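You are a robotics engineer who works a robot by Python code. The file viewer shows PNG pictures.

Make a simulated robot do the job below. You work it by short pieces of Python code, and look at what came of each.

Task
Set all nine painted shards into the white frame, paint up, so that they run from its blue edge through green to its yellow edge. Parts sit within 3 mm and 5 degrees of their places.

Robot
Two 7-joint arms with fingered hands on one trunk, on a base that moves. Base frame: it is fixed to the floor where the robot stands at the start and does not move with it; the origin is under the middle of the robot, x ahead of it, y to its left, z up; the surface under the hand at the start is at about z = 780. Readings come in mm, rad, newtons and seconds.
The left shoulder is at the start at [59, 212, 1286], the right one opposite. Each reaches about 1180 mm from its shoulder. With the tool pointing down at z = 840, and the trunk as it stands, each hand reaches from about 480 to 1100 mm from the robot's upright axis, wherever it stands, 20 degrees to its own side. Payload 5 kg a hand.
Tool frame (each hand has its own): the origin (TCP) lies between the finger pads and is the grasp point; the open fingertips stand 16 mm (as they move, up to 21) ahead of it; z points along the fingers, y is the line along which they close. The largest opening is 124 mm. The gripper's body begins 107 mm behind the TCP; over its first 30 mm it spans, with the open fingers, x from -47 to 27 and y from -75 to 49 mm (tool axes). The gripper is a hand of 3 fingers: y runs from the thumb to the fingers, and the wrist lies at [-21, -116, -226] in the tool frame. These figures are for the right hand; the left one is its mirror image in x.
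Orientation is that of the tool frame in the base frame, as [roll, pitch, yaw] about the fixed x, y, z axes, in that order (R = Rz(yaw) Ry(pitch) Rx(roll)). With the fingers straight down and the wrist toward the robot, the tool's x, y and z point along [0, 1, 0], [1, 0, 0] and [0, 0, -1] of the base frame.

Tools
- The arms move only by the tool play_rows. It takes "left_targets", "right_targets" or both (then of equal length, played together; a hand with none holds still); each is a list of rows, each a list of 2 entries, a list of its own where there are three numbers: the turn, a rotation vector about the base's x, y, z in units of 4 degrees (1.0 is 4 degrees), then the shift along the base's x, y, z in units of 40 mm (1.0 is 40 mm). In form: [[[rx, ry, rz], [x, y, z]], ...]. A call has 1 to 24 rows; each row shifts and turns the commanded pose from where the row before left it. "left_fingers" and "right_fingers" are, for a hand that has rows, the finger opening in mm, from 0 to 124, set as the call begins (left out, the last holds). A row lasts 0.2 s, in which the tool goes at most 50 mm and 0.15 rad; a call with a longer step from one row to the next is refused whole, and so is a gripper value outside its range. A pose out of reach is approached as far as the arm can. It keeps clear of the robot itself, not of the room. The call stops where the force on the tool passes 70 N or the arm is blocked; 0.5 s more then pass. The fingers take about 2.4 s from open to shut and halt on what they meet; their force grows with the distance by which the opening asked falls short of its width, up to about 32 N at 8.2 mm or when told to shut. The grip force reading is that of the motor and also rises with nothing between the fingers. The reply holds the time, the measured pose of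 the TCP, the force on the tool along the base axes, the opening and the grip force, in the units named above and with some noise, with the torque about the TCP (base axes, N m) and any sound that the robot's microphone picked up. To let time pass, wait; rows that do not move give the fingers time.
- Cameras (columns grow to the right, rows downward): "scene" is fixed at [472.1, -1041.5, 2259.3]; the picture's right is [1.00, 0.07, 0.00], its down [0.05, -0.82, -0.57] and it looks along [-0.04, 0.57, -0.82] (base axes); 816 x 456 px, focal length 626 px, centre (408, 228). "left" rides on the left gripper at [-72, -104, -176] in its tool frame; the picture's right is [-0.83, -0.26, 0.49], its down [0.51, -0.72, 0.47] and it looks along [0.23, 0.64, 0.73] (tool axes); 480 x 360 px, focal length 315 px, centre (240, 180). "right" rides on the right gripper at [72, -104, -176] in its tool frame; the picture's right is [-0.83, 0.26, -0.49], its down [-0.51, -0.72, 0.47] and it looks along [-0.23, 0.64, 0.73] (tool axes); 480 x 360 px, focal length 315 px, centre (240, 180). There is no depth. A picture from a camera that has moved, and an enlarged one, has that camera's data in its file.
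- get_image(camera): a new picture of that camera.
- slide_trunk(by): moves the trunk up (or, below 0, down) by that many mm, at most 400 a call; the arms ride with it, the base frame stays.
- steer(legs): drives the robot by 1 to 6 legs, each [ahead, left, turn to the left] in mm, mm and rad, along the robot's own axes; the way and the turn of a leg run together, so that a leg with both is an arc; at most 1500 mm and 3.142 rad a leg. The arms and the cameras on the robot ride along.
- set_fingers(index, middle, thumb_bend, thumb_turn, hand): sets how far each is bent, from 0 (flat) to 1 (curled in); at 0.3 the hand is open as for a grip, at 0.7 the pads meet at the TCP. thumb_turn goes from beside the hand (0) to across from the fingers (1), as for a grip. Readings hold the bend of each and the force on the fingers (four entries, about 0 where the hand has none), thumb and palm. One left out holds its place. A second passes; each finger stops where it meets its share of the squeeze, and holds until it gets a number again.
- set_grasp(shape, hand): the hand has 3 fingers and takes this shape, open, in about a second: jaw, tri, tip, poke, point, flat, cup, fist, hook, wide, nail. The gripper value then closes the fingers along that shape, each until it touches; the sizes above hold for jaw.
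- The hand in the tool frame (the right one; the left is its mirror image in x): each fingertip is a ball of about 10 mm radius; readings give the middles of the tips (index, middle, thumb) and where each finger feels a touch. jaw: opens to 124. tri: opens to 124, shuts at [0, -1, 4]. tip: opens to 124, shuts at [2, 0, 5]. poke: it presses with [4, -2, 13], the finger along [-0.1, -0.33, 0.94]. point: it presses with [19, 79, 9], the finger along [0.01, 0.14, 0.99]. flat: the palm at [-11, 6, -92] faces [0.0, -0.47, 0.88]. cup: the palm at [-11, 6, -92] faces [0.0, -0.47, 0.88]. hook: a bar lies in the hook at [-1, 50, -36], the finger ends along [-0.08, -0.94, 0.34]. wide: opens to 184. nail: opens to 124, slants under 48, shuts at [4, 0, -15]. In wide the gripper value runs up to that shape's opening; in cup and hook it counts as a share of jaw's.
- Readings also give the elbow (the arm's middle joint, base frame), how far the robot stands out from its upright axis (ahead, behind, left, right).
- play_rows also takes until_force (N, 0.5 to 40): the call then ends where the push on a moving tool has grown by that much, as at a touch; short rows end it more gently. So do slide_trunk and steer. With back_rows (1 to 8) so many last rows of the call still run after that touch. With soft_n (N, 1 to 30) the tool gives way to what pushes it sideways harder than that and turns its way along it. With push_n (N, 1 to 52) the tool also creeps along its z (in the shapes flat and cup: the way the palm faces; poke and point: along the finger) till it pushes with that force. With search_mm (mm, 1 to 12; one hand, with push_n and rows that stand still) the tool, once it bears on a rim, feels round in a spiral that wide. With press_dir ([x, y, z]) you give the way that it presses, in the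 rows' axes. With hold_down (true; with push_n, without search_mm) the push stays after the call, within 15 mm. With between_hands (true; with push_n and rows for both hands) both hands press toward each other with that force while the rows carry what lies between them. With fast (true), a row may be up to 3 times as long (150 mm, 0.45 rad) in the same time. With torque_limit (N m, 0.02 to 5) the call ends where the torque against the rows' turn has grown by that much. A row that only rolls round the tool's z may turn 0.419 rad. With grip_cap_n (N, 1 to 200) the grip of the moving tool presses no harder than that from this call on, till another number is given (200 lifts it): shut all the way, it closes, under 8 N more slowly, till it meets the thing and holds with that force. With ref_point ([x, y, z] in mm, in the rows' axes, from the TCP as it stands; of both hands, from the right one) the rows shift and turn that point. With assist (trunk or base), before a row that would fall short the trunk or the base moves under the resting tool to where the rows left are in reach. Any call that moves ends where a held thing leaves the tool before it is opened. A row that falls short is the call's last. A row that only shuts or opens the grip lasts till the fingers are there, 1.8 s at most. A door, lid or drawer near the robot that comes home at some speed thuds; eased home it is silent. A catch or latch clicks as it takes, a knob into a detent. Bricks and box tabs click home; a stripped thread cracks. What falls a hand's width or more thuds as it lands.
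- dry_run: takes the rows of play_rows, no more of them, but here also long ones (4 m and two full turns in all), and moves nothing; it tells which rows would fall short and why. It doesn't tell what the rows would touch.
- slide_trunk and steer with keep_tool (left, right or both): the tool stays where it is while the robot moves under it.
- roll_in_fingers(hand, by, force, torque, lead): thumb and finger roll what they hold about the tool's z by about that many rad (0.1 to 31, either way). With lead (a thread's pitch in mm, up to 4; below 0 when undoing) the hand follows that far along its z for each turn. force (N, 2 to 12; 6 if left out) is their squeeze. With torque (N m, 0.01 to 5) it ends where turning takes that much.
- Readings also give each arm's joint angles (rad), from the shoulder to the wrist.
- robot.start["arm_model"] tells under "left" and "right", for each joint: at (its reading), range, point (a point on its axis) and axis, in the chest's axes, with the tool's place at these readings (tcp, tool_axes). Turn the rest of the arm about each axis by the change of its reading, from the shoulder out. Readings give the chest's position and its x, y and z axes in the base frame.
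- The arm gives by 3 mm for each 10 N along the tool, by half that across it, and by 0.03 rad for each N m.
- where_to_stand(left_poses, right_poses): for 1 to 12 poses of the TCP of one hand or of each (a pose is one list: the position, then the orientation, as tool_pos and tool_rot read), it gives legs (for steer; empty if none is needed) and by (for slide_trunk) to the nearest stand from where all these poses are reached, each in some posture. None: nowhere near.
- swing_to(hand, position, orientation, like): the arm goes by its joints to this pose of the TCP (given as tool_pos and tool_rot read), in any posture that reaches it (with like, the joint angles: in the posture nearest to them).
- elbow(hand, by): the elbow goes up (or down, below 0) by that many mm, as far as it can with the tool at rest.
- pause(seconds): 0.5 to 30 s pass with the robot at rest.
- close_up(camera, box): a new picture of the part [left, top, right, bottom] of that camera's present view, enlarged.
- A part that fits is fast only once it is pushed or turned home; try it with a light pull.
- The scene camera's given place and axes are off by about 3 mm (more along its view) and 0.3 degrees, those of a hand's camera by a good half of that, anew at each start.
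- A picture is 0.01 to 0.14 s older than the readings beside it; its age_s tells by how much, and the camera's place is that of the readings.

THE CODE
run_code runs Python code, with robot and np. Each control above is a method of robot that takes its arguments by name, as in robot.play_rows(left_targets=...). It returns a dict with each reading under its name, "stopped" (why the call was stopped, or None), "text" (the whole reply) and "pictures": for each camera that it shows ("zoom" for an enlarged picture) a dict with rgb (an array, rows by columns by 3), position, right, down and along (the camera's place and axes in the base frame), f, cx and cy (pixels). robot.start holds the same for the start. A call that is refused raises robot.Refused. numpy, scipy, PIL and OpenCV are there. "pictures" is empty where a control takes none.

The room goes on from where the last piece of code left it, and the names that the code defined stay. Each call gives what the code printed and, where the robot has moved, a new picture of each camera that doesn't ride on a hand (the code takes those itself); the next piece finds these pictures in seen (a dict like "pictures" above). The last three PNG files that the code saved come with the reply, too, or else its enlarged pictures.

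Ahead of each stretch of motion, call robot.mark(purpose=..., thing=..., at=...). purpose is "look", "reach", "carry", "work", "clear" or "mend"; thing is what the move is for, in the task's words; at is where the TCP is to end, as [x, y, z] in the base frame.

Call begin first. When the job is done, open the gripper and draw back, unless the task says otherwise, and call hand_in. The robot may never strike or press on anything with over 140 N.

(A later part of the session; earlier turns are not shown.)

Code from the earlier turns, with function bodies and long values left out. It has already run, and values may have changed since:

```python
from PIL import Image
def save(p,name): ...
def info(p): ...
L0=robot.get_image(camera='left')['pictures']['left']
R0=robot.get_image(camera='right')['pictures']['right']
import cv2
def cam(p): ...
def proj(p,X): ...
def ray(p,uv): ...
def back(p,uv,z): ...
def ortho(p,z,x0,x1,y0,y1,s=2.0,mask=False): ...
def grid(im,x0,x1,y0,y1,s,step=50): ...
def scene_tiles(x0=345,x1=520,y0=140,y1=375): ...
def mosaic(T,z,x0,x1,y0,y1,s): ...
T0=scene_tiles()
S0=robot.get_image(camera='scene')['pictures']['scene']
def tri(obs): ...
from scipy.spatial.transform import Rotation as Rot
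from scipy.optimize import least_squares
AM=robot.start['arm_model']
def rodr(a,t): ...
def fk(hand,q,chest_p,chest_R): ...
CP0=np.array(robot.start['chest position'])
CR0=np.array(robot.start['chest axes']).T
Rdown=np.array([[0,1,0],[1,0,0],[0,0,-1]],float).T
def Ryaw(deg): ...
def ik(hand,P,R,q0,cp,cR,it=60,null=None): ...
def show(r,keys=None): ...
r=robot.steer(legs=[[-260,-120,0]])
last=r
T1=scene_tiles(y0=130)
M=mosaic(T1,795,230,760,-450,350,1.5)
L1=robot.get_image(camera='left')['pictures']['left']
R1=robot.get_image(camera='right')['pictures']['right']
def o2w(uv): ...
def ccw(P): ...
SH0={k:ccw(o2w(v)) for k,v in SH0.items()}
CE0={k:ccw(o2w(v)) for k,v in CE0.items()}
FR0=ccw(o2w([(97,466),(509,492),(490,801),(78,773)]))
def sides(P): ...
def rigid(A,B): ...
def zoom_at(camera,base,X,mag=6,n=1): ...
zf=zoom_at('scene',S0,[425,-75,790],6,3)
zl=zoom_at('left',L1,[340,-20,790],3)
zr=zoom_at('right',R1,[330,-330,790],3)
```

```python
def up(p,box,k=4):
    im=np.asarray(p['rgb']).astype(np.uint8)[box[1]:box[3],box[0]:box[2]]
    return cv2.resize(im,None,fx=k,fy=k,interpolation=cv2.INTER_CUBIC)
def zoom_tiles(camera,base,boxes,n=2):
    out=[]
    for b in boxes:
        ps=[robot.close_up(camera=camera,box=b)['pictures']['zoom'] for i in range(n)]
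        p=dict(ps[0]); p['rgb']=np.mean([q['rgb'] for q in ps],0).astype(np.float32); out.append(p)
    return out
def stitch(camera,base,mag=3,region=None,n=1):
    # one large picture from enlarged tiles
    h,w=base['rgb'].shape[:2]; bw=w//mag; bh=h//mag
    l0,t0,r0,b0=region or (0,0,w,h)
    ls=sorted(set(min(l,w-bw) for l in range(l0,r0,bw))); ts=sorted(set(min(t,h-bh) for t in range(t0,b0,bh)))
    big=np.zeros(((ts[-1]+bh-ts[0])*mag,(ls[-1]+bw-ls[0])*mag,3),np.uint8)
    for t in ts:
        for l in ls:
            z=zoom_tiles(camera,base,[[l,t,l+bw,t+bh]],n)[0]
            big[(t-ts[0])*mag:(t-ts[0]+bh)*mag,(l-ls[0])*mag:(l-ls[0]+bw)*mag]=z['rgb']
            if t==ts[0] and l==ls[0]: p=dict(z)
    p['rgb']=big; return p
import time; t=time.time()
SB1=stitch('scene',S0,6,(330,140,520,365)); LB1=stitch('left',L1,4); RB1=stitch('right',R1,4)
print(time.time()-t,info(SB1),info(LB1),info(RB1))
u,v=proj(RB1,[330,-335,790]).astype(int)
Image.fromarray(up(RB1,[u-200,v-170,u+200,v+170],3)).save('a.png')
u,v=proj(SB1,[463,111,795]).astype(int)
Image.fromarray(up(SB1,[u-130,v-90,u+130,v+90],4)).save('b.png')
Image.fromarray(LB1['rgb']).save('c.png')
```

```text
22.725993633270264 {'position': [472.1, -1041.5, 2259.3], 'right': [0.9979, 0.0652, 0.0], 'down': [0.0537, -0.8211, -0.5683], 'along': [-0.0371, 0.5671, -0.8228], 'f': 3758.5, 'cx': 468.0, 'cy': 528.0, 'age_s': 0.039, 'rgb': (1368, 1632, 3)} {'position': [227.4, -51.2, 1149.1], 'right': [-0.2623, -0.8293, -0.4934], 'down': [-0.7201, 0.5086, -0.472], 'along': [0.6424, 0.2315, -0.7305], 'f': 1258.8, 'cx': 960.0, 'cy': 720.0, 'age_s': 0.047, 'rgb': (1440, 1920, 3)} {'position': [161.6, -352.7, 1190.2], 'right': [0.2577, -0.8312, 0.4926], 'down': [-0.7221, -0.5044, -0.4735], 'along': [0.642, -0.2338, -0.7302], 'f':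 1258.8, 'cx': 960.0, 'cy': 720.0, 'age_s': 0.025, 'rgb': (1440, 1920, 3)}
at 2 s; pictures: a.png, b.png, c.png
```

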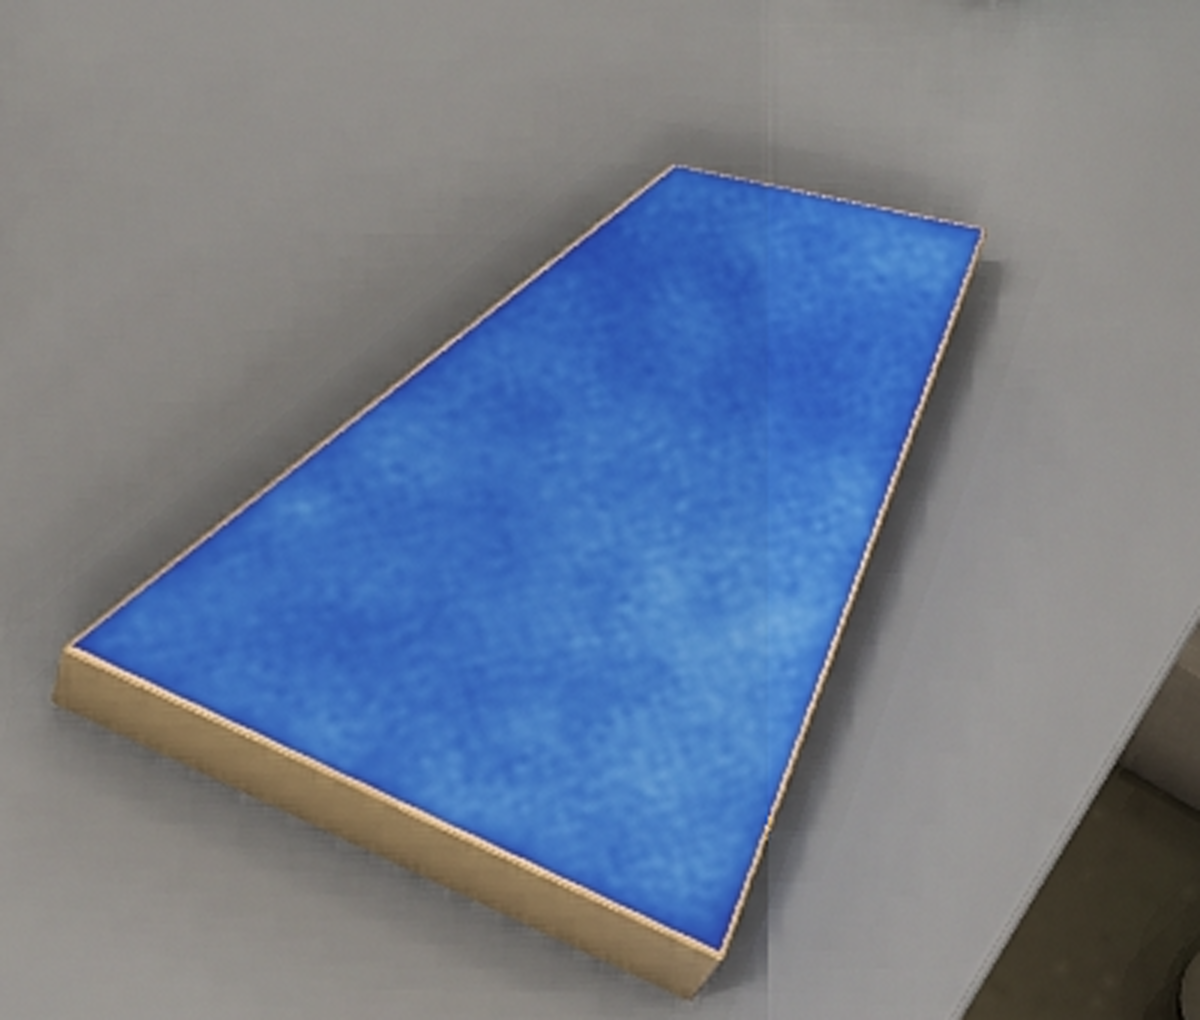

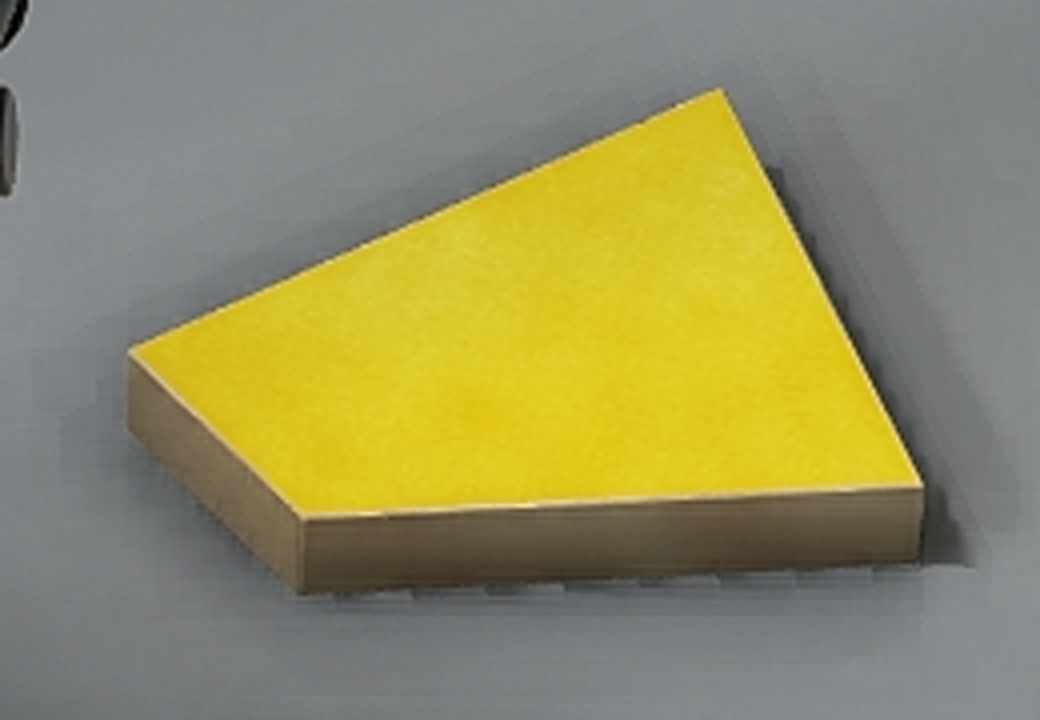

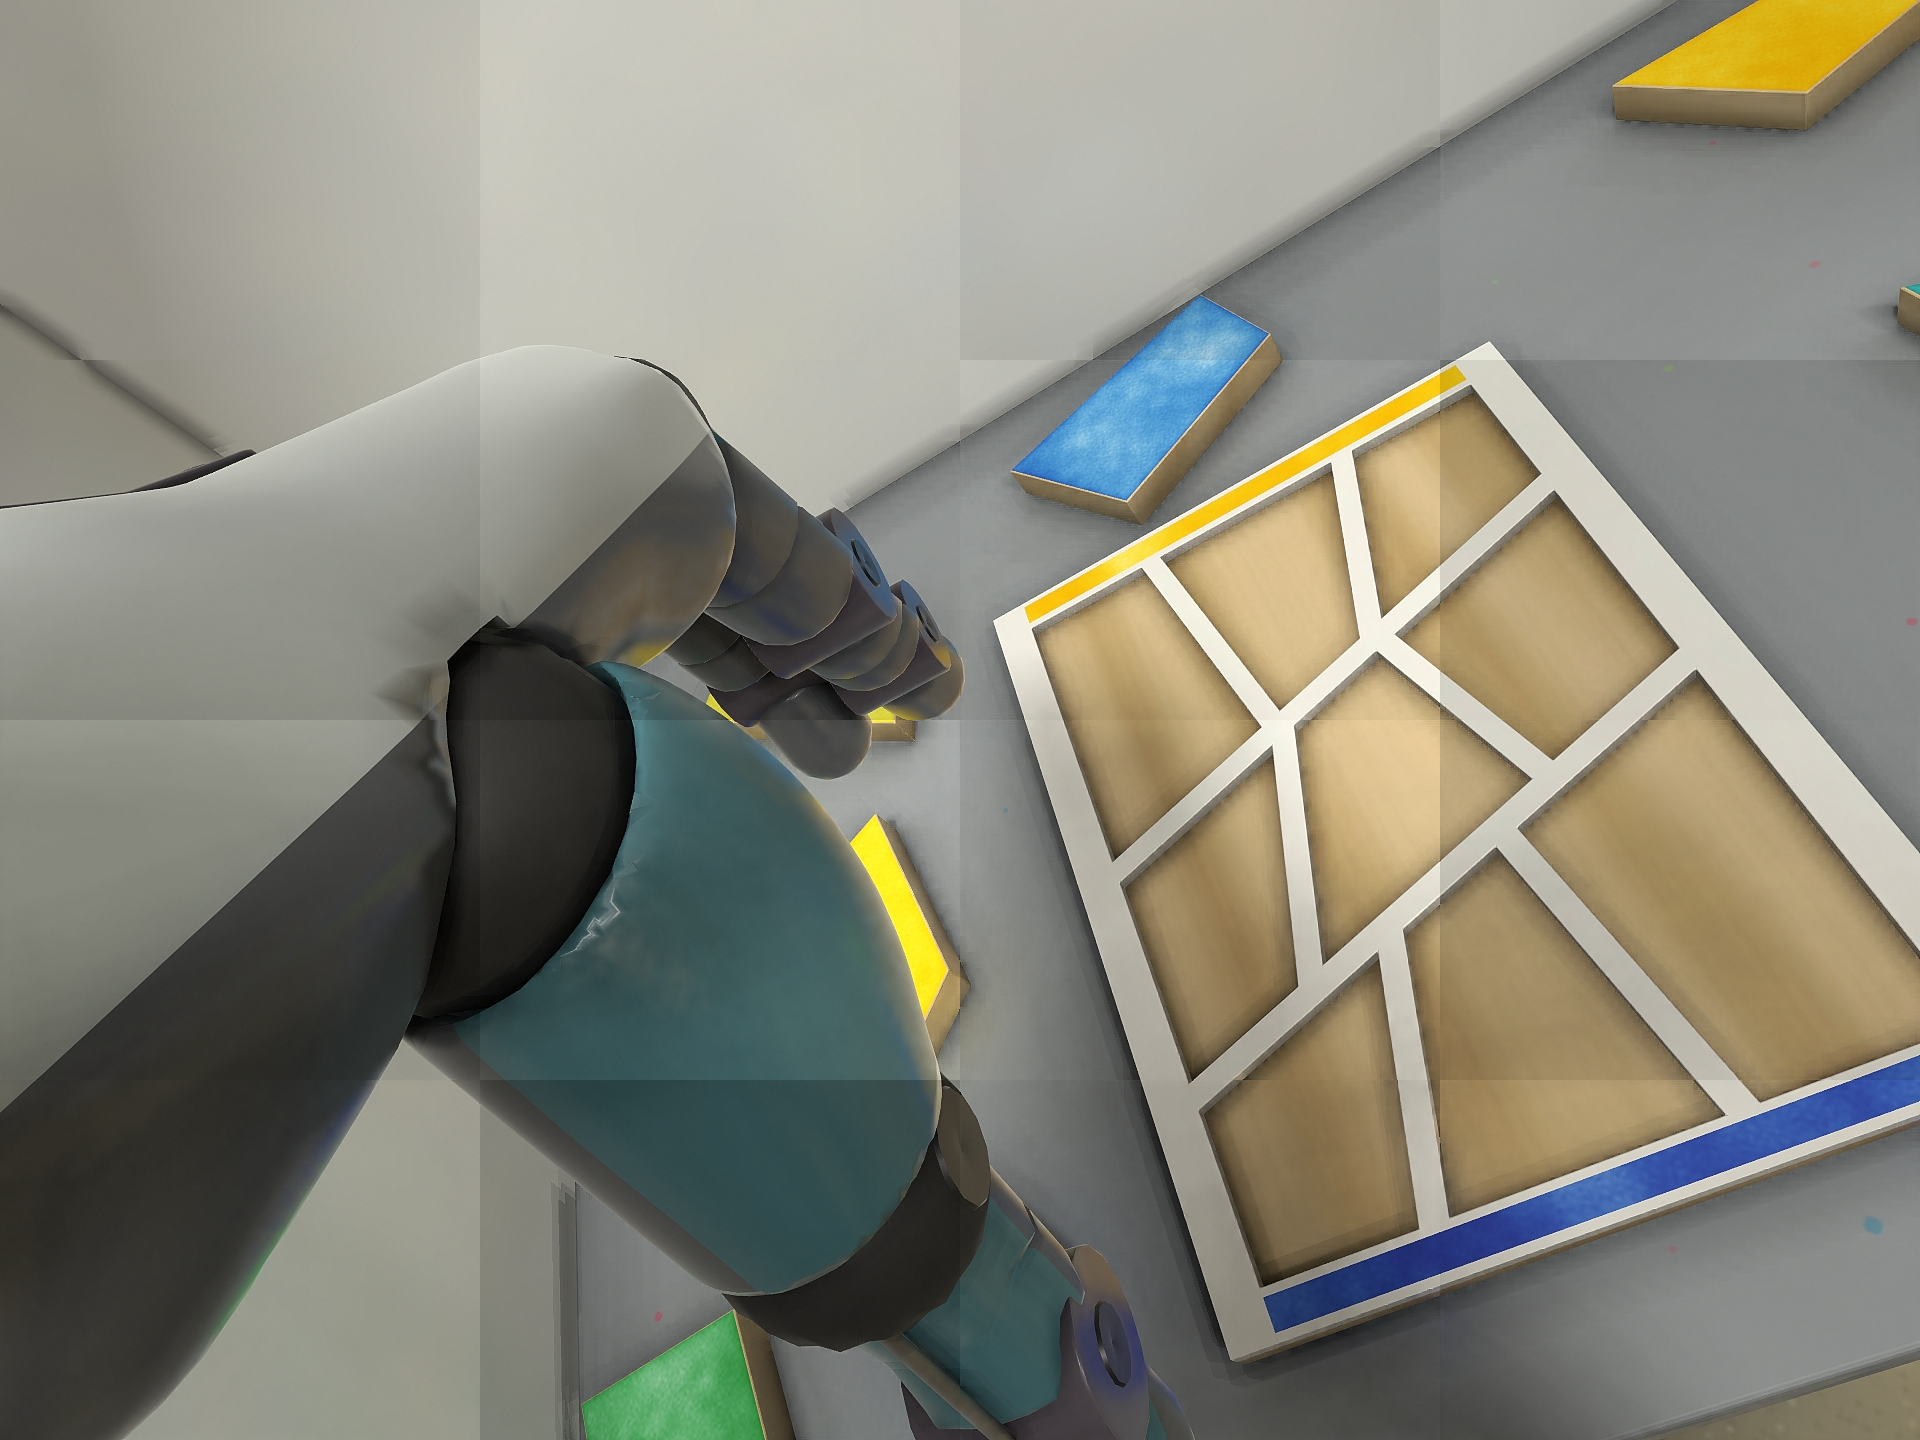

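```python
from scipy.ndimage import map_coordinates, gaussian_filter1d
def corr(p,d):
    # d: 3 shift (camera axes, mm), 3 turn (camera axes, rad)
    c=cam(p); q=dict(p); q['position']=c['P']+d[:3]@c['R']; R=Rot.from_rotvec(d[3:]).as_matrix().T@c['R']
    q['right'],q['down'],q['along']=R; return q
def feat(rgb,kind):
    r,g,b=[rgb[...,i].astype(float) for i in range(3)]; s=r+g+b+30
    if kind=='white': return np.minimum(np.minimum(r,g),b)/200
    if kind in('navy','blue','sky'): return (b-r)/s*2.5
    if kind in('teal','green'): return (g-r)/s*3
    if kind=='lime': return (2*g-r-b)/s*2
    return (r+g-2*b)/s*1.5
FMIN={'navy':0.35,'blue':0.35,'sky':0.2,'teal':0.3,'green':0.3,'lime':0.5,'yellow':0.8,'lemon':0.7,'amber':0.8}
def edge_pts(p,A,B,kind,win=6,step=5,margin=2.5,inward=None):
    # A,B 3D ends; inward: 3D direction toward the known side (paint or white rim). Gives picture points on that edge.
    rgb=p['rgb']; h,w=rgb.shape[:2]; L=np.linalg.norm(B-A); c=cam(p)
    if min((A-c['P'])@c['R'][2],(B-c['P'])@c['R'][2])<20: return np.zeros((0,2))
    a,b=proj(p,A+(B-A)*margin/L),proj(p,B-(B-A)*margin/L); l=np.linalg.norm(b-a)
    if l<6: return np.zeros((0,2))
    t=(b-a)/l; n=np.array([-t[1],t[0]]); m=(A+B)/2
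    if (proj(p,m+inward)-proj(p,m))@n>0: n=-n   # n points away from the known side
    ss=np.arange(0,l,step); ds=np.arange(-win-3,win+3.01,0.25); al=np.array([-2,-1,0,1,2.])
    C=a+ss[:,None]*t; ok=(C[:,0]>win+6)&(C[:,0]<w-win-6)&(C[:,1]>win+6)&(C[:,1]<h-win-6); C=C[ok]
    if len(C)==0: return np.zeros((0,2))
    G=C[:,None,None]+ds[None,:,None,None]*n+al[None,None,:,None]*t-0.5
    col=np.stack([map_coordinates(rgb[...,i],[G[...,1],G[...,0]],order=1,output=float) for i in range(3)],-1).mean(2)
    F=feat(col,kind); D=-gaussian_filter1d(F,3,axis=1,order=1)*4; out=[]
    for i in range(len(C)):
        d=D[i]; pk=[j for j in range(12,len(ds)-12) if d[j]>=d[j-1] and d[j]>d[j+1] and d[j]>0.04]
        if not pk: continue
        mx=max(d[j] for j in pk); j=[j for j in pk if d[j]>0.45*mx][0]
        ins=col[i,j-12:j-8].mean(0)
        if kind=='white':
            if ins.min()<125 or ins.max()-ins.min()>32: continue
        elif feat(ins,kind)<FMIN[kind]: continue
        off=0.5*(d[j-1]-d[j+1])/(d[j-1]-2*d[j]+d[j+1]-1e-12)
        out.append(C[i]+(ds[j]+0.25*off)*n)
    out=np.array(out).reshape(-1,2)
    if len(out)<4: return np.zeros((0,2))
    # keep the points on one straight line
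    s=(out-a)@t; e=(out-a)@n; best=None; rng=np.random.default_rng(0)
    for _ in range(60):
        i,j=rng.choice(len(s),2,replace=False)
        if abs(s[i]-s[j])<step*1.5: continue
        k=(e[i]-e[j])/(s[i]-s[j])
        if abs(k)>0.15: continue
        inl=np.abs(e-e[i]-k*(s-s[i]))<0.6
        if best is None or inl.sum()>best.sum(): best=inl
    if best is None or best.sum()<4: return np.zeros((0,2))
    return out[best]
def poly_obs(p,P3,kind,win,inside=True,**kw):
    res=[]; c=P3.mean(0); nz=np.cross(P3[2]-P3[0],P3[3]-P3[1]); nz/=np.linalg.norm(nz)
    for i in range(len(P3)):
        A,B=P3[i],P3[(i+1)%len(P3)]; inw=np.cross(nz,B-A); inw/=np.linalg.norm(inw)
        res.append(edge_pts(p,A,B,kind,win,inward=inw if inside else -inw,**kw))
    return res
def P3(P,z): return np.c_[P,np.full(len(P),z)]
def line_res(p,A,B,pts):
    a,b=proj(p,A),proj(p,B); t=(b-a)/np.linalg.norm(b-a); return (pts-a)@np.array([-t[1],t[0]])
# rough start from corner points
def S_uv(P): return proj(S0,P3(P,795))
def near(P,xy): return P[np.argmin(np.linalg.norm(P-np.array(xy),axis=1))]
pairs=[(LB1,'F',near(FR0,(570,20)),(994,621)),(LB1,'F',near(FR0,(560,-185)),(1490,341)),(LB1,'F',near(FR0,(295,40)),(1229,1359)),
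(LB1,'F',near(CE0['c11'],(467,-89)),(1378,651)),(LB1,'F',near(CE0['c02'],(405,-160)),(1697,670)),
(LB1,'S',near(SH0['sky'],(583,-45)),(1127,501)),(LB1,'S',near(SH0['sky'],(664,-113)),(1200,294)),(LB1,'S',near(SH0['amber'],(574,-309)),(1808,93)),(LB1,'S',near(SH0['green'],(365,191)),(733,1310)),
(R1,'F',near(FR0,(560,-185)),(91,59)),(R1,'S',near(SH0['amber'],(632,-276)),(163.5,68.5)),(R1,'S',near(SH0['teal'],(483,-273)),(121,117)),(R1,'S',near(SH0['blue'],(283,-373)),(116.5,263.5)),(R1,'S',near(SH0['lime'],(328,-264)),(49.5,191.5)),
(L0,'F',near(FR0,(570,20)),(419.5,259.5)),(L0,'S',near(SH0['lemon'],(648,137)),(290,243)),(R0,'F',near(FR0,(560,-185)),(68.5,219.5)),(R0,'S',near(SH0['amber'],(632,-276)),(165,208))]
PRI={'scene':np.r_[2.5,2.5,5,[0.004]*3],'hand':np.r_[1.3,1.3,1.8,[0.0022]*3],'shot':np.r_[[0.8]*3,[0.0013]*3]}
def f0(x):
    ds=x[:6]; zf,zs=x[6:8]; S=corr(S0,ds); res=[ds/PRI['scene']]
    dl=x[8:14]; dr=x[14:20]; res+=[dl/PRI['hand'],dr/PRI['hand']]
    for p,k,xy,uv in pairs:
        X=back(S,proj(S0,[*xy,795]),zf if k=='F' else zs); q=corr(p,dl if (p is LB1 or p is L0) else dr)
        res.append((proj(q,X)-uv)/(p['f']/314.7)/0.7)
    return np.concatenate(res)
x=np.zeros(20); x[6:8]=790; s=least_squares(f0,x); print(s.x.round(4)); print(s.fun[18:].reshape(-1,2).round(1).T)
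```

```text
[ 1.612700e+00 -7.470000e-01 -3.277900e+00  3.300000e-03  3.800000e-03
 -4.500000e-03  7.917037e+02  7.949778e+02 -3.545000e-01  6.390000e-02
  5.330000e-01  1.800000e-03  6.000000e-04 -2.400000e-03  9.660000e-02
  8.209000e-01 -3.095000e-01 -1.700000e-03 -1.000000e-04 -2.000000e-04]
[[-0.1  0.3  2.3 -3.5  1.1  0.2  0.2  0.8  0.7 -0.2 -1.1 -0.1 -2.5 -0.2
  -2.2  0.1  2.   2.1]
 [ 0.3 -0.5 -0.6 -0.2 -0.2  0.1  0.3 -1.2 -0.3  0.4  0.4 -0.5  0.3 -2.6
   0.6  1.8  1.9  0.8]]
at 2 s; pictures: none, as the robot has not moved
```

```python
x=s.x; CAL={'scene':x[:6].copy(),'left':x[8:14].copy(),'right':x[14:20].copy()}; ZF,ZS=x[6:8]
Sc=corr(S0,CAL['scene'])
SH={k:back(Sc,S_uv(v),ZS)[:,:2] for k,v in SH0.items()}; CE={k:back(Sc,S_uv(v),ZF)[:,:2] for k,v in CE0.items()}; CE['frame']=back(Sc,S_uv(FR0),ZF)[:,:2]
gz=[p for p in T0 if (lambda u:(0<u[0]<816 and 20<u[1]<430))(proj(p,[335,221,795]))][0]
VIEWS=[dict(p=SB1,cam='scene',d=np.zeros(6),only=None),dict(p=gz,cam='scene',d=np.zeros(6),only=['green']),
 dict(p=LB1,cam='left',d=np.zeros(6),only=None),dict(p=RB1,cam='right',d=np.zeros(6),only=None),
 dict(p=L0,cam='left',d=np.zeros(6),only=None),dict(p=R0,cam='right',d=np.zeros(6),only=None)]
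def vp(v): return corr(v['p'],CAL[v['cam']]+v['d'])
def collect(v,win):
    p=vp(v); obs=[]; w=win if p['f']>600 else max(3,win//3)
    for k,P in list(SH.items())+list(CE.items()):
        if v['only'] is not None and k not in v['only']: continue
        if k in SH: o=poly_obs(p,P3(P,ZS),k,w)
        else: o=poly_obs(p,P3(P,ZF),'white',w,inside=(k=='frame'))
        for i,pts in enumerate(o):
            if len(pts): obs.append((k,i,pts))
    v['obs']=obs
def squeeze(pts):
    m=pts.mean(0); u,sv,vt=np.linalg.svd(pts-m); sd=sv[0]/np.sqrt(len(pts)); return np.array([m-vt[0]*sd,m+vt[0]*sd]),min(1.,np.sqrt(len(pts)/12))
def BA(views,verbose=True):
    global ZF,ZS
    keys=list(SH)+list(CE); hv=[v for v in views if v['cam']!='scene']
    x0=np.r_[CAL['scene'],CAL['left'],CAL['right'],ZF,ZS,np.concatenate([v['d'] for v in hv]),np.concatenate([(SH[k] if k in SH else CE[k]).ravel() for k in keys])]
    nb=20+6*len(hv); pre=[]
    for v in views:
        sq=[squeeze(o[2]) for o in v['obs']]
        pre.append((np.array([keys.index(o[0]) for o in v['obs']],int),np.array([o[1] for o in v['obs']],int),np.array([q[0] for q in sq]).reshape(-1,2,2),np.array([q[1] for q in sq])))
    def f(x,parts=False):
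        cal={'scene':x[:6],'left':x[6:12],'right':x[12:18]}; res=[cal['scene']/PRI['scene'],cal['left']/PRI['hand'],cal['right']/PRI['hand']]
        Q=x[nb:].reshape(-1,4,2); Z=np.array([x[19] if k in SH else x[18] for k in keys]); Q=np.concatenate([Q,np.repeat(Z[:,None,None],4,1)],2)
        res.append((x[nb:]-x0[nb:])/20); j=0; pr=[]
        for v,(ki,ei,pts,wt) in zip(views,pre):
            d=np.zeros(6)
            if v['cam']!='scene': d=x[20+6*j:26+6*j]; j+=1; res.append(d/PRI['shot'])
            p=corr(v['p'],cal[v['cam']]+d); a=proj(p,Q[ki,ei]); b=proj(p,Q[ki,(ei+1)%4]); t=(b-a)/np.linalg.norm(b-a,axis=1)[:,None]; n=np.c_[-t[:,1],t[:,0]]
            e=((pts-a[:,None])*n[:,None]).sum(2); pr.append(e); r=(e*wt[:,None]/0.35).ravel(); res.append(np.sign(r)*np.sqrt(4*np.log1p(r*r/4)))
        return pr if parts else np.concatenate(res)
    s=least_squares(f,x0,x_scale='jac',max_nfev=40); x=s.x
    CAL['scene'],CAL['left'],CAL['right']=x[:6].copy(),x[6:12].copy(),x[12:18].copy(); ZF,ZS=x[18:20]
    for j,v in enumerate(hv): v['d']=x[20+6*j:26+6*j].copy()
    for k,P in zip(keys,x[nb:].reshape(-1,4,2)): (SH if k in SH else CE)[k]=P.copy()
    if verbose:
        C=np.linalg.inv(s.jac.T@s.jac); sd=np.sqrt(np.diag(C))
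        print('ZF,ZS',ZF.round(2),ZS.round(2),sd[18:20].round(2),'xy sd',sd[nb:nb+2].round(2)); 
        for c in CAL: print(c,CAL[c][:3].round(2),(CAL[c][3:]*1000).round(1))
        for v,e in zip(views,f(x,True)): print(v['cam'],len(e),'med',np.median(np.abs(e)).round(2),'d',v['d'][:3].round(1),(v['d'][3:]*1000).round(1),[(o[0],o[1],ee.round(1).tolist()) for o,ee in zip(v['obs'],e) if np.abs(ee).max()>1.2])
for win in (12,6,4):
    for v in VIEWS: collect(v,win)
    BA(VIEWS,verbose=win==4)
for k in SH: print(k,SH[k].round(1).tolist(),sides(SH[k]).round(1))
for k in CE: print(k,CE[k].round(1).tolist(),sides(CE[k]).round(1))
def draw(p,polys,name,box=None,k=1):
    im=np.asarray(p['rgb']).astype(np.uint8).copy()
    if k!=1: im=cv2.resize(im,None,fx=k,fy=k,interpolation=cv2.INTER_CUBIC)
    for P,col in polys:
        cv2.polylines(im,[np.round((proj(p,P)*k-0.5)*16).astype(np.int32)],True,col,1,cv2.LINE_AA,4)
    if box is not None: im=im[max(0,int(box[1]*k)):int(box[3]*k),max(0,int(box[0]*k)):int(box[2]*k)]
    Image.fromarray(im).save(name)
def allpolys(): return [(P3(P,ZS),(255,0,0)) for P in SH.values()]+[(P3(P,ZF),(255,0,255)) for P in CE.values()]
draw(vp(VIEWS[0]),allpolys(),'a.png',[0,0,1150,1368]); draw(vp(VIEWS[3]),allpolys(),'b.png',[0,0,1000,1200])
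```

```text
ZF,ZS 793.14 796.59 [1.5 1.5] xy sd [1.17 1.3 ]
scene [ 1.77 -0.87  0.46] [ 3.6  3.  -3. ]
left [-0.47 -0.45 -0.28] [ 0.2  1.6 -2.7]
right [-0.22  1.08  0.1 ] [-2.4 -1.1  0.2]
scene 75 med 0.04 d [0. 0. 0.] [0. 0. 0.] []
scene 4 med 0.03 d [0. 0. 0.] [0. 0. 0.] []
left 54 med 0.03 d [ 0.  -0.3  0. ] [ 0.3  0.9 -0.8] []
right 30 med 0.04 d [-0.5 -0.3 -0.9] [-0.1 -0.7 -0.2] []
left 8 med 0.12 d [-0.2  0.1 -0.1] [-0.2 -0.4 -0.1] []
right 11 med 0.2 d [0.4 0.7 0.9] [-0.7  0.2  0.3] []
green [[295.1, 191.2], [371.2, 200.5], [365.6, 264.9], [332.4, 260.5]] [76.6 64.7 33.5 78.7]
navy [[290.8, 128.6], [341.4, 87.2], [381.6, 112.0], [359.4, 147.9]] [65.3 47.3 42.3 71.2]
yellow [[421.5, 118.6], [443.8, 94.4], [518.8, 104.6], [492.6, 165.3]] [32.9 75.7 66.1 85. ]
lemon [[555.5, 86.0], [616.8, 67.9], [655.2, 147.5], [618.2, 174.2]] [ 63.9  88.3  45.6 108.2]
sky [[590.9, -35.9], [627.5, -116.2], [671.9, -104.3], [643.9, -0.5]] [ 88.3  46.  107.5  63.7]
lime [[268.4, -247.9], [332.8, -257.0], [344.3, -193.1], [299.2, -186.7]] [65.1 64.9 45.6 68.5]
blue [[289.8, -367.0], [373.3, -352.7], [362.6, -321.7], [289.5, -300.9]] [84.7 32.8 76.  66.2]
teal [[411.1, -339.1], [451.0, -334.9], [489.5, -266.0], [426.3, -272.6]] [40.1 78.9 63.5 68.2]
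amber [[591.1, -347.6], [632.6, -339.7], [639.6, -268.3], [582.2, -301.0]] [42.3 71.7 66.  47.4]
c00 [[310.4, -9.1], [381.6, -34.6], [363.3, 32.7], [313.3, 35.8]] [75.6 69.7 50.1 45. ]
c10 [[383.0, -9.5], [460.7, -37.6], [442.9, 27.7], [371.7, 32.2]] [82.6 67.7 71.4 43.2]
c20 [[468.8, -37.6], [559.2, -28.3], [562.3, 20.3], [451.3, 27.2]] [ 90.9  48.6 111.2  67.1]
c01 [[305.5, -87.0], [393.4, -78.0], [384.1, -43.7], [309.9, -17.1]] [88.3 35.5 78.8 70. ]
c11 [[406.6, -97.0], [472.6, -81.6], [463.2, -46.8], [385.4, -18.7]] [67.8 36.  82.7 81.2]
c21 [[480.1, -79.4], [554.3, -105.9], [558.7, -36.2], [470.9, -45.2]] [78.8 69.9 88.3 35.4]
c02 [[302.0, -143.4], [413.1, -150.4], [395.4, -85.6], [305.0, -94.9]] [111.3  67.2  90.9  48.7]
c12 [[421.3, -150.9], [492.7, -155.4], [474.6, -89.1], [408.7, -104.6]] [71.5 68.7 67.8 48. ]
c22 [[500.9, -155.9], [551.0, -159.0], [553.8, -114.1], [482.7, -88.6]] [50.1 45.  75.5 69.7]
frame [[287.4, -156.3], [564.0, -173.7], [577.0, 33.3], [300.4, 50.6]] [277.1 207.4 277.2 207.3]
at 2 s; pictures: a.png, b.png
```

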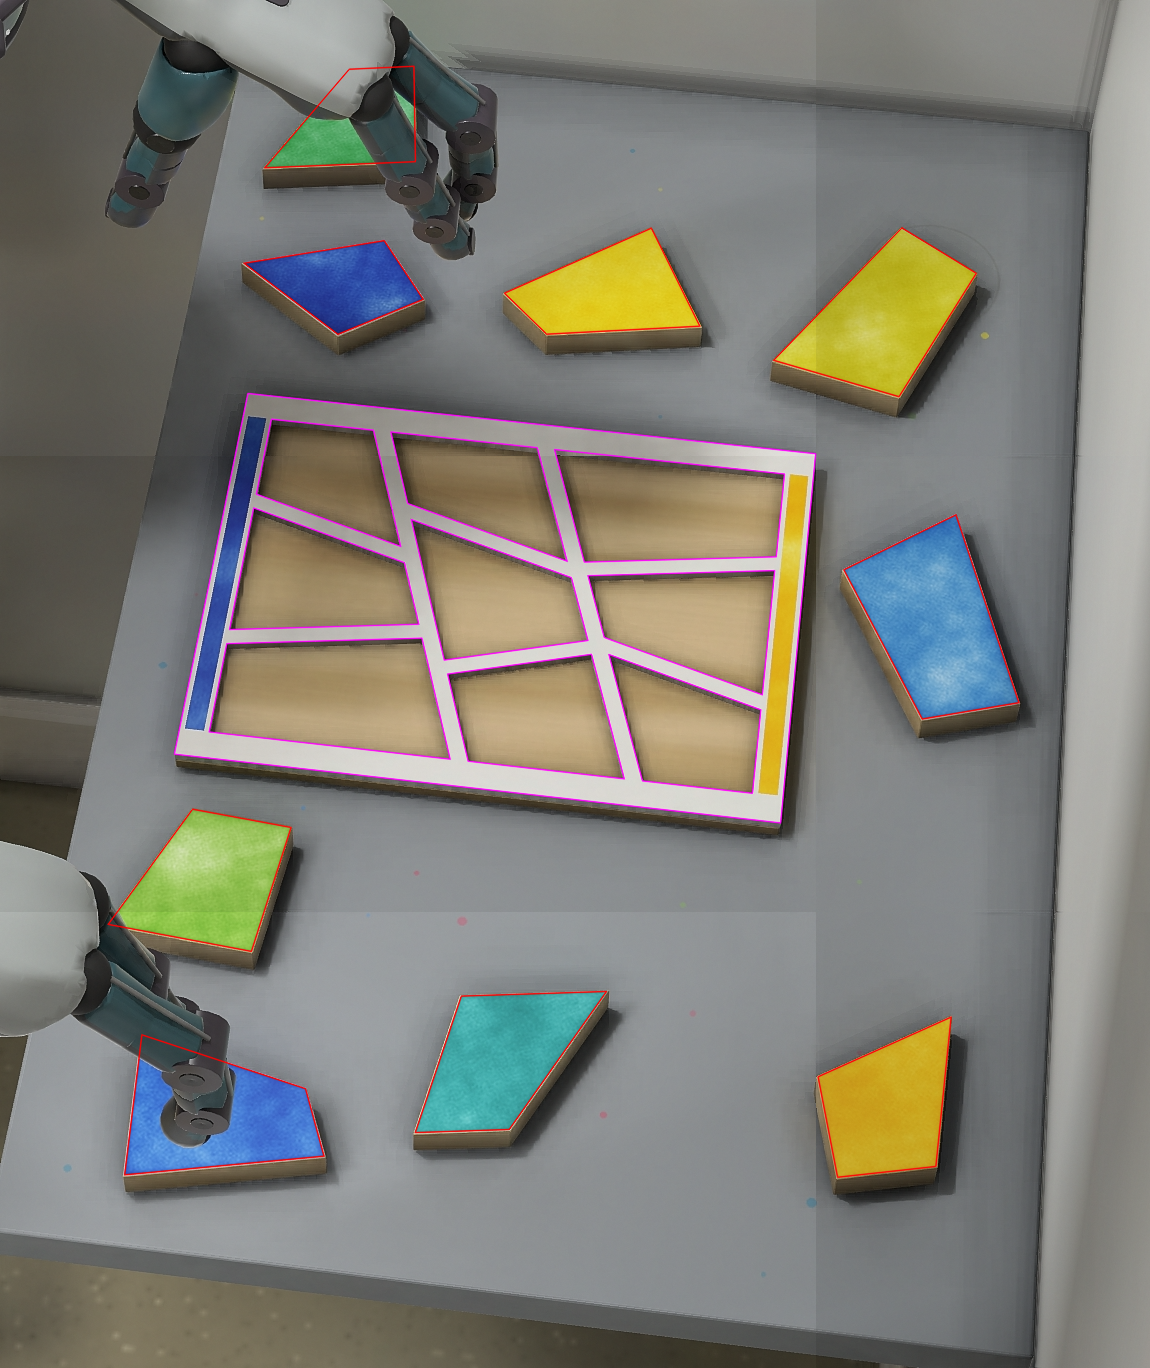

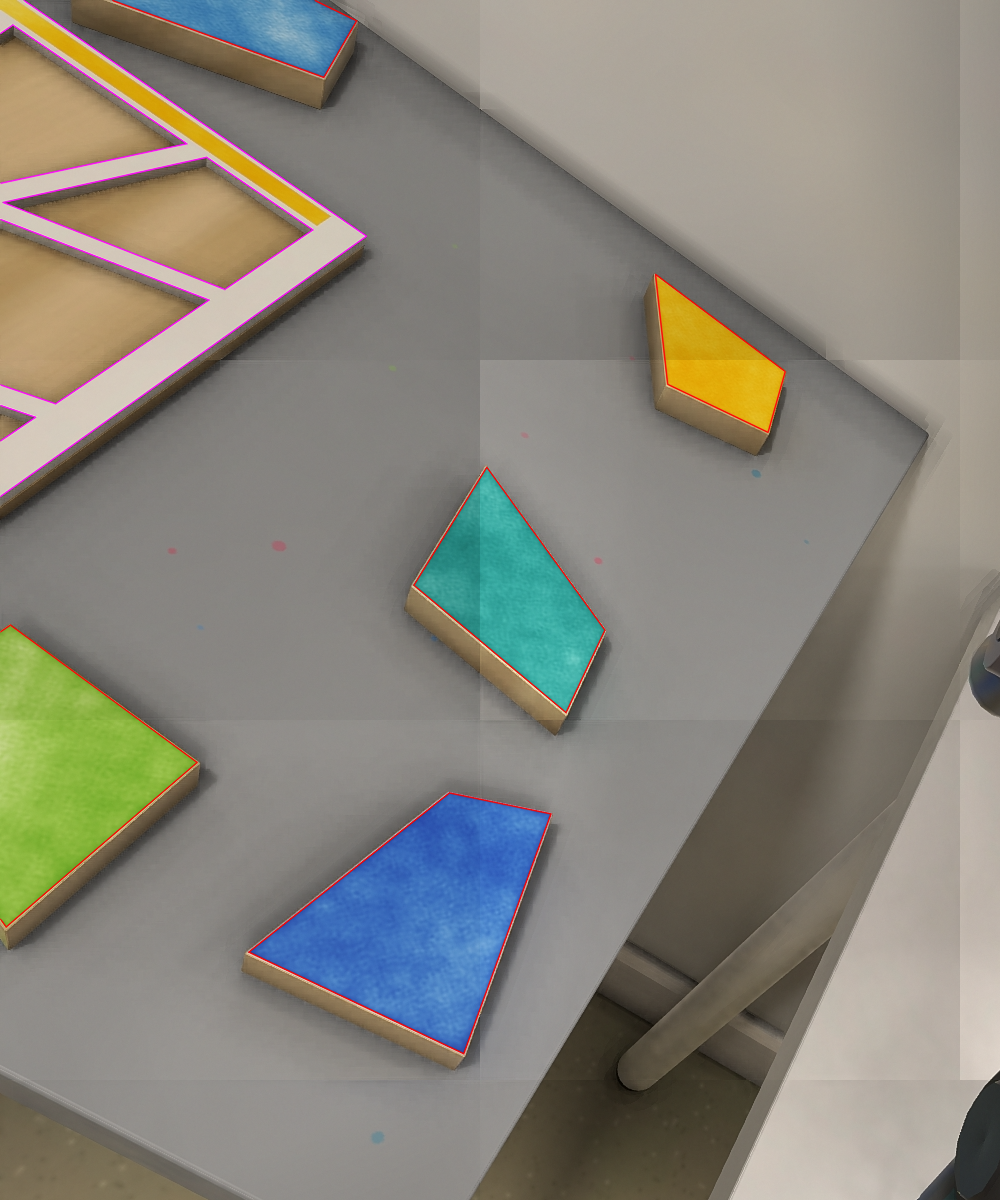

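```python
ASG={'navy':'c00','blue':'c01','sky':'c02','teal':'c10','green':'c11','lime':'c12','lemon':'c20','yellow':'c21','amber':'c22'}
def normals(P):
    t=np.roll(P,-1,0)-P; t=t/np.linalg.norm(t,axis=1)[:,None]; return np.c_[t[:,1],-t[:,0]]
def inset(P,d):
    n=normals(P); c=(n*P).sum(1)-d
    return np.array([np.linalg.solve(np.array([n[i-1],n[i]]),[c[i-1],c[i]]) for i in range(4)])
def centroid(P):
    Q=np.roll(P,-1,0); w=P[:,0]*Q[:,1]-Q[:,0]*P[:,1]; return ((P+Q)*w[:,None]).sum(0)/(3*w.sum())
TURN={}
for k,c in ASG.items():
    best=min((rigid(np.roll(SH[k],s,0),inset(CE[c],d))[3],s,d) for s in range(4) for d in np.arange(0.5,2.5,0.05))
    SH[k]=np.roll(SH[k],best[1],0); th=rigid(SH[k],inset(CE[c],best[2]))[0]; TURN[k]=np.degrees(th)
    print(k,c,np.round(best,2),'turn',TURN[k].round(1),'com',centroid(SH[k]).round(1),'normals',np.degrees(np.arctan2(*normals(SH[k]).T[::-1])).round(0),'cell',np.degrees(np.arctan2(*normals(CE[c]).T[::-1])).round(0))
for v in VIEWS: collect(v,4)
# vertical profiles down the side faces
def vprof(p,A,B,z0,z1):
    zs=np.arange(z0,z1,-0.1); ts=np.linspace(0.2,0.8,40)
    W=np.concatenate([np.broadcast_to((A+(B-A)*ts[:,None])[None],(len(zs),40,2)),np.broadcast_to(zs[:,None,None],(len(zs),40,1))],2)
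    uv=proj(p,W)-0.5; col=np.stack([map_coordinates(p['rgb'][...,i],[uv[...,1],uv[...,0]],order=1,output=float) for i in range(3)],-1).mean(1)
    g=np.linalg.norm(gaussian_filter1d(col,2,axis=0,order=1),axis=1)*10
    return [(round(zs[j],1),round(g[j])) for j in range(1,len(zs)-1) if g[j]>g[j-1] and g[j]>=g[j+1] and g[j]>9]
def facing(p,P,sg=1):
    n=normals(P)*sg; m=(P+np.roll(P,-1,0))/2; d=np.array(p['position'])[:2]-m; d/=np.linalg.norm(d,axis=1)[:,None]; return int(np.argmax((n*d).sum(1)))
for vi,ks in [(2,['sky']),(3,['teal','amber','lime']),(0,['navy','yellow','lemon'])]:
    p=vp(VIEWS[vi])
    for k in ks:
        P=inset(SH[k],-0.4); i=facing(p,P); print(vi,k,[(float(a),b) for a,b in vprof(p,P[i],P[(i+1)%4],800,774)])
for vi,ks in [(2,['c21','c12','c11']),(3,['c22']),(0,['c20','c10'])]:
    p=vp(VIEWS[vi])
    for k in ks:
        P=CE[k]; i=facing(p,P,-1); print(vi,k,[(float(a),b) for a,b in vprof(p,P[i],P[(i+1)%4],796,778)])
p=vp(VIEWS[0]); P=CE['frame']; print('frame',[(float(a),b) for a,b in vprof(p,P[0],P[1],796,774)])
pl=vp(VIEWS[2]); pr=vp(VIEWS[3])
print('dots',tri([(p,(462,921)),(pr,(279,546))])[0],tri([(p,(811,1202)),(pr,(756,474))])[0],tri([(p,(162.5,665)),(pl,(1873,1225))])[0])
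print('table corners',back(p,[(1089,131),(1033,1358),(480,80),(0,1232),(237,90)],781).round(), back(pr,(928,434),781).round(),back(pl,[(577,1200),(850,510),(1650,20)],781).round())
print('wall corner',back(pl,[(0,300),(225,455)],781))
```

```text
navy c00 [0.08 1.   1.6 ] turn 144.6 com [340.9 119.3] normals [ 106. -129.  -58.   32.] cell [-110.   15.   86.  176.]
blue c01 [0.04 0.   1.55] turn -3.9 com [ 324.1 -336.1] normals [ -80.   19.   74. -180.] cell [-84.  15.  70. 176.]
sky c02 [0.1  2.   1.55] turn -108.6 com [633.5 -61.6] normals [  15.  124. -156.  -75.] cell [-94.  15.  96. 176.]
teal c10 [0.07 3.   1.55] turn -80.7 com [ 445.5 -300.6] normals [-29.  96. 167. -84.] cell [-110.   15.   86. -165.]
green c11 [0.12 3.   1.6 ] turn -81.8 com [340.1 224.9] normals [  5.  98. 152. -83.] cell [ -77.   15.   70. -165.]
lime c12 [0.08 1.   1.45] turn 113.3 com [ 310.6 -223. ] normals [153. -98. -10.  82.] cell [ -94.   15.  103. -165.]
lemon c20 [0.2  3.   1.45] turn -58.3 com [609.4 117.1] normals [ -26.   54.  145. -106.] cell [ -84.   -4.   86. -165.]
yellow c21 [0.17 3.   1.5 ] turn -27.3 com [473.3 123.1] normals [ -82.   23.  123. -137.] cell [-110.   -4.   96. -165.]
amber c22 [0.13 1.   1.45] turn 75.7 com [ 612.6 -312. ] normals [-169.  -79.   -6.  120.] cell [ -94.   -4.   70. -165.]
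2 sky [(797.6, 68), (796.9, 222), (795.8, 178), (794.8, 13), (780.9, 26), (780.2, 33)]
3 teal [(796.9, 204), (795.5, 128), (780.5, 20), (779.8, 19)]
3 amber [(796.8, 74), (795.7, 109), (794.7, 9), (780.9, 26), (780.0, 26), (777.5, 10)]
3 lime [(797.7, 95), (795.2, 91), (780.0, 13)]
0 navy [(798.1, 42), (796.9, 151), (795.5, 125), (780.3, 11), (775.8, 14)]
0 yellow [(797.0, 60), (795.7, 135), (794.3, 9), (780.3, 44), (778.2, 18), (776.4, 13)]
0 lemon [(796.8, 59), (795.5, 109), (781.4, 10), (780.2, 52)]
2 c21 [(795.8, 42), (794.0, 29), (793.1, 227), (792.2, 9), (790.9, 14), (789.0, 44), (788.3, 30), (786.1, 21), (784.7, 15)]
2 c12 [(794.1, 42), (793.2, 212), (791.2, 12), (789.0, 39), (788.2, 16), (786.4, 15), (785.0, 13)]
2 c11 [(794.2, 31), (793.2, 213), (792.2, 10), (791.0, 13), (789.0, 34), (788.2, 17), (786.3, 17), (785.0, 14), (782.5, 10)]
3 c22 [(795.8, 48), (794.1, 28), (793.2, 188), (790.5, 9), (789.0, 39), (788.2, 19), (785.9, 16)]
0 c20 [(794.4, 15), (793.2, 161), (788.4, 24), (784.6, 14)]
0 c10 [(794.3, 13), (793.1, 135), (789.1, 20), (787.7, 9), (784.7, 14), (783.1, 15)]
frame [(794.6, 18), (793.1, 205), (791.8, 13), (789.0, 11), (787.6, 67), (781.7, 10), (780.8, 9), (777.5, 39)]
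dots [ 423.50495209 -226.80329934  780.75220014] [ 581.02376178 -352.40750202  780.58443299] [ 274.94360893 -100.71190621  780.81925008]
table corners [[ 716.  259.  781.]
 [ 674. -417.  781.]
 [ 399.  272.  781.]
 [ 238. -390.  781.]
 [ 274.  256.  781.]] [ 672. -415.  781.] [[ 444.  275.  781.]
 [ 703.   80.  781.]
 [ 678. -306.  781.]]
wall corner [[2226.17254566 1231.87076566  781.        ]
 [1237.84477727  597.92214902  781.        ]]
at 2 s; pictures: none, as the robot has not moved
```

```python
ZT=780.4; ZC=788.4
def wallclr(X):
    X=np.asarray(X); a=np.radians(-3.58); ex=np.array([np.cos(a),np.sin(a)]); ey=np.array([-ex[1],ex[0]]); d=np.array([716,259.])-X[...,:2]
    return np.minimum(d@ex,d@ey)
def rotm(rpy): return Rot.from_euler('xyz',rpy).as_matrix()
def chest(r): return np.array(r['chest position']),np.array(r['chest axes']).T
def body_clr(hand,q,cp,cR):
    p,R,pts,ax=fk(hand,q,cp,cR); m=1 if hand=='right' else -1
    el,wr=pts[3],pts[5]; bul=pts[4]+(wr-pts[4])*0.42
    def cyl(c,a,r,h):
        u=np.cross(a,[0.1,0.2,1]); u/=np.linalg.norm(u); v=np.cross(a,u); t=np.linspace(0,6.28,24)[:,None]
        ring=r*(np.cos(t)*u+np.sin(t)*v); return wallclr(np.r_[c+ring+h*a,c+ring-h*a]).min()
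    return dict(el=round(cyl(el,ax[3],60,62)),bul=round(wallclr(bul)-88),wr=round(cyl(wr,ax[5],48,46)),cam=round(wallclr(p+R@[72*m,-104,-176])-25))
def sim(hand,q,poses,cp,cR,verbose=True):
    p,R,_,_=fk(hand,q,cp,cR); az=np.degrees(np.arctan2(R[1,1],R[0,1]))
    for name,P,a in poses:
        worst={}; emax=0
        for s in np.linspace(0,1,21)[1:]:
            q,e,pts=ik(hand,p+(np.array(P)-p)*s,Ryaw(az+(a-az)*s),q,cp,cR); emax=max(emax,e)
            for k,v in body_clr(hand,q,cp,cR).items(): worst[k]=min(worst.get(k,999),v)
        p=np.array(P,float); az=a
        if verbose: print(' ',name,'err',round(emax),'elbow',pts[3].round(),worst,q.round(2))
    return q
def cc(k): return [*centroid(CE[ASG[k]]),812]
def sc(k): return [*centroid(SH[k]),804]
seqL=[]
for k,a in [('yellow',28),('lemon',58),('navy',-58),('sky',15),('teal',-21),('green',0)]:
    seqL+=[(k,sc(k),a),(k+'>',cc(k),a+TURN[k])]
cp,cR=chest(last)
for dy in (0,-120):
    print('dy',dy); sim('left',last['left_joint angles'],seqL,cp+[0,dy,0],cR)
d=robot.dry_run(left_targets=[[[0,0,7],[3.5,2.5,-2]],[[0,0,-30],[-1.4,-3,-1.5]]]); print(d['text']); print(d.keys())
```

```text
dy 0
  yellow err 0 elbow [-36.  91. 833.] {'el': 146, 'bul': 113, 'wr': 134, 'cam': 242} [ 0.65 -0.   -0.01  1.85 -0.29 -1.53  0.42]
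  yellow> err 0 elbow [ 12.  48. 855.] {'el': 152, 'bul': 118, 'wr': 141, 'cam': 248} [ 0.77 -0.07 -0.22  1.7  -0.14 -1.45  0.22]
  lemon err 0 elbow [102.  38. 912.] {'el': 185, 'bul': 161, 'wr': 115, 'cam': 59} [ 0.99 -0.11  0.02  1.33 -0.65 -1.55  0.93]
  lemon> err 0 elbow [ -2.  83. 846.] {'el': 153, 'bul': 157, 'wr': 124, 'cam': 70} [ 0.73 -0.01 -0.15  1.77 -0.05 -1.46  0.14]
  navy err 0 elbow [-106.  283.  855.] {'el': -54, 'bul': -49, 'wr': -8, 'cam': 95} [ 0.51  0.41  0.    1.97  0.93 -1.58 -0.72]
  navy> err 0 elbow [-88. -91. 855.] {'el': -39, 'bul': -35, 'wr': 6, 'cam': 116} [ 0.56 -0.38 -0.14  1.88 -1.1  -1.94  1.22]
  sky err 0 elbow [ 97.  13. 912.] {'el': 214, 'bul': 232, 'wr': 129, 'cam': 113} [ 0.98 -0.15 -0.15  1.32 -0.32 -1.33  0.44]
  sky> err 0 elbow [ 16. 165. 861.] {'el': 58, 'bul': 134, 'wr': 143, 'cam': 136} [ 0.78  0.18 -0.38  1.78  0.94 -1.74 -0.97]
  teal err 0 elbow [-17. -47. 862.] {'el': 66, 'bul': 145, 'wr': 226, 'cam': 285} [ 0.72 -0.26 -0.46  1.64 -0.16 -1.4   0.1 ]
  teal> err 0 elbow [ 56. 224. 899.] {'el': -5, 'bul': 36, 'wr': 97, 'cam': 136} [ 0.89  0.3  -0.29  1.58  1.1  -1.82 -1.25]
  green err 0 elbow [-163.  196.  819.] {'el': -25, 'bul': -33, 'wr': -9, 'cam': 111} [ 0.39  0.2   0.24  2.12  0.3  -1.5  -0.09]
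  green> err 0 elbow [ 39. 185. 877.] {'el': 12, 'bul': -18, 'wr': -2, 'cam': 118} [ 0.84  0.22 -0.3   1.66  0.92 -1.66 -0.93]
dy -120
  yellow err 0 elbow [-34.  26. 837.] {'el': 204, 'bul': 137, 'wr': 133, 'cam': 242} [ 0.66  0.1   0.16  1.82 -0.14 -1.48  0.29]
  yellow> err 0 elbow [  5. -14. 849.] {'el': 207, 'bul': 142, 'wr': 140, 'cam': 248} [ 0.75  0.04 -0.07  1.74  0.01 -1.45  0.09]
  lemon err 0 elbow [106. -26. 911.] {'el': 250, 'bul': 185, 'wr': 111, 'cam': 59} [ 1.   -0.    0.14  1.33 -0.57 -1.48  0.81]
  lemon> err 0 elbow [ -8.  20. 846.] {'el': 214, 'bul': 180, 'wr': 120, 'cam': 70} [ 0.72  0.1   0.01  1.77  0.1  -1.45  0.01]
  navy err 0 elbow [-116.  202.  873.] {'el': 25, 'bul': -18, 'wr': -7, 'cam': 95} [ 0.5   0.49  0.18  1.85  1.05 -1.63 -0.9 ]
  navy> err 0 elbow [ -78. -188.  849.] {'el': 38, 'bul': -5, 'wr': 7, 'cam': 116} [ 0.58 -0.35  0.08  1.96 -1.05 -1.82  1.03]
  sky err 0 elbow [ 92. -68. 902.] {'el': 298, 'bul': 253, 'wr': 126, 'cam': 113} [ 0.96 -0.08  0.02  1.38 -0.25 -1.32  0.25]
  sky> err 0 elbow [-10.  87. 858.] {'el': 140, 'bul': 165, 'wr': 141, 'cam': 136} [ 0.72  0.26 -0.18  1.8   1.   -1.85 -1.12]
  teal err 0 elbow [ -41. -128.  842.] {'el': 149, 'bul': 175, 'wr': 226, 'cam': 285} [ 0.65 -0.19 -0.29  1.79 -0.06 -1.44 -0.08]
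  teal> err 0 elbow [ 40. 145. 905.] {'el': 75, 'bul': 67, 'wr': 97, 'cam': 136} [ 0.86  0.38 -0.13  1.53  1.12 -1.92 -1.4 ]
  green err 0 elbow [-143.  103.  828.] {'el': 64, 'bul': 3, 'wr': -16, 'cam': 111} [ 0.43  0.25  0.46  1.99  0.45 -1.51 -0.3 ]
  green> err 0 elbow [ 21. 105. 878.] {'el': 101, 'bul': 17, 'wr': -10, 'cam': 118} [ 0.8   0.29 -0.11  1.65  0.98 -1.76 -1.08]
every row is in reach
left fingertips at the last pose, as now bent (base frame): [[405.0, -69.0, 829.0], [430.0, -70.0, 828.0], [419.0, 74.0, 831.0]]
dict_keys(['stopped', 'text', 'every row is in reach', 'left fingertips at the last pose, as now bent (base frame)', 'pictures'])
at 2 s; pictures: scene
```

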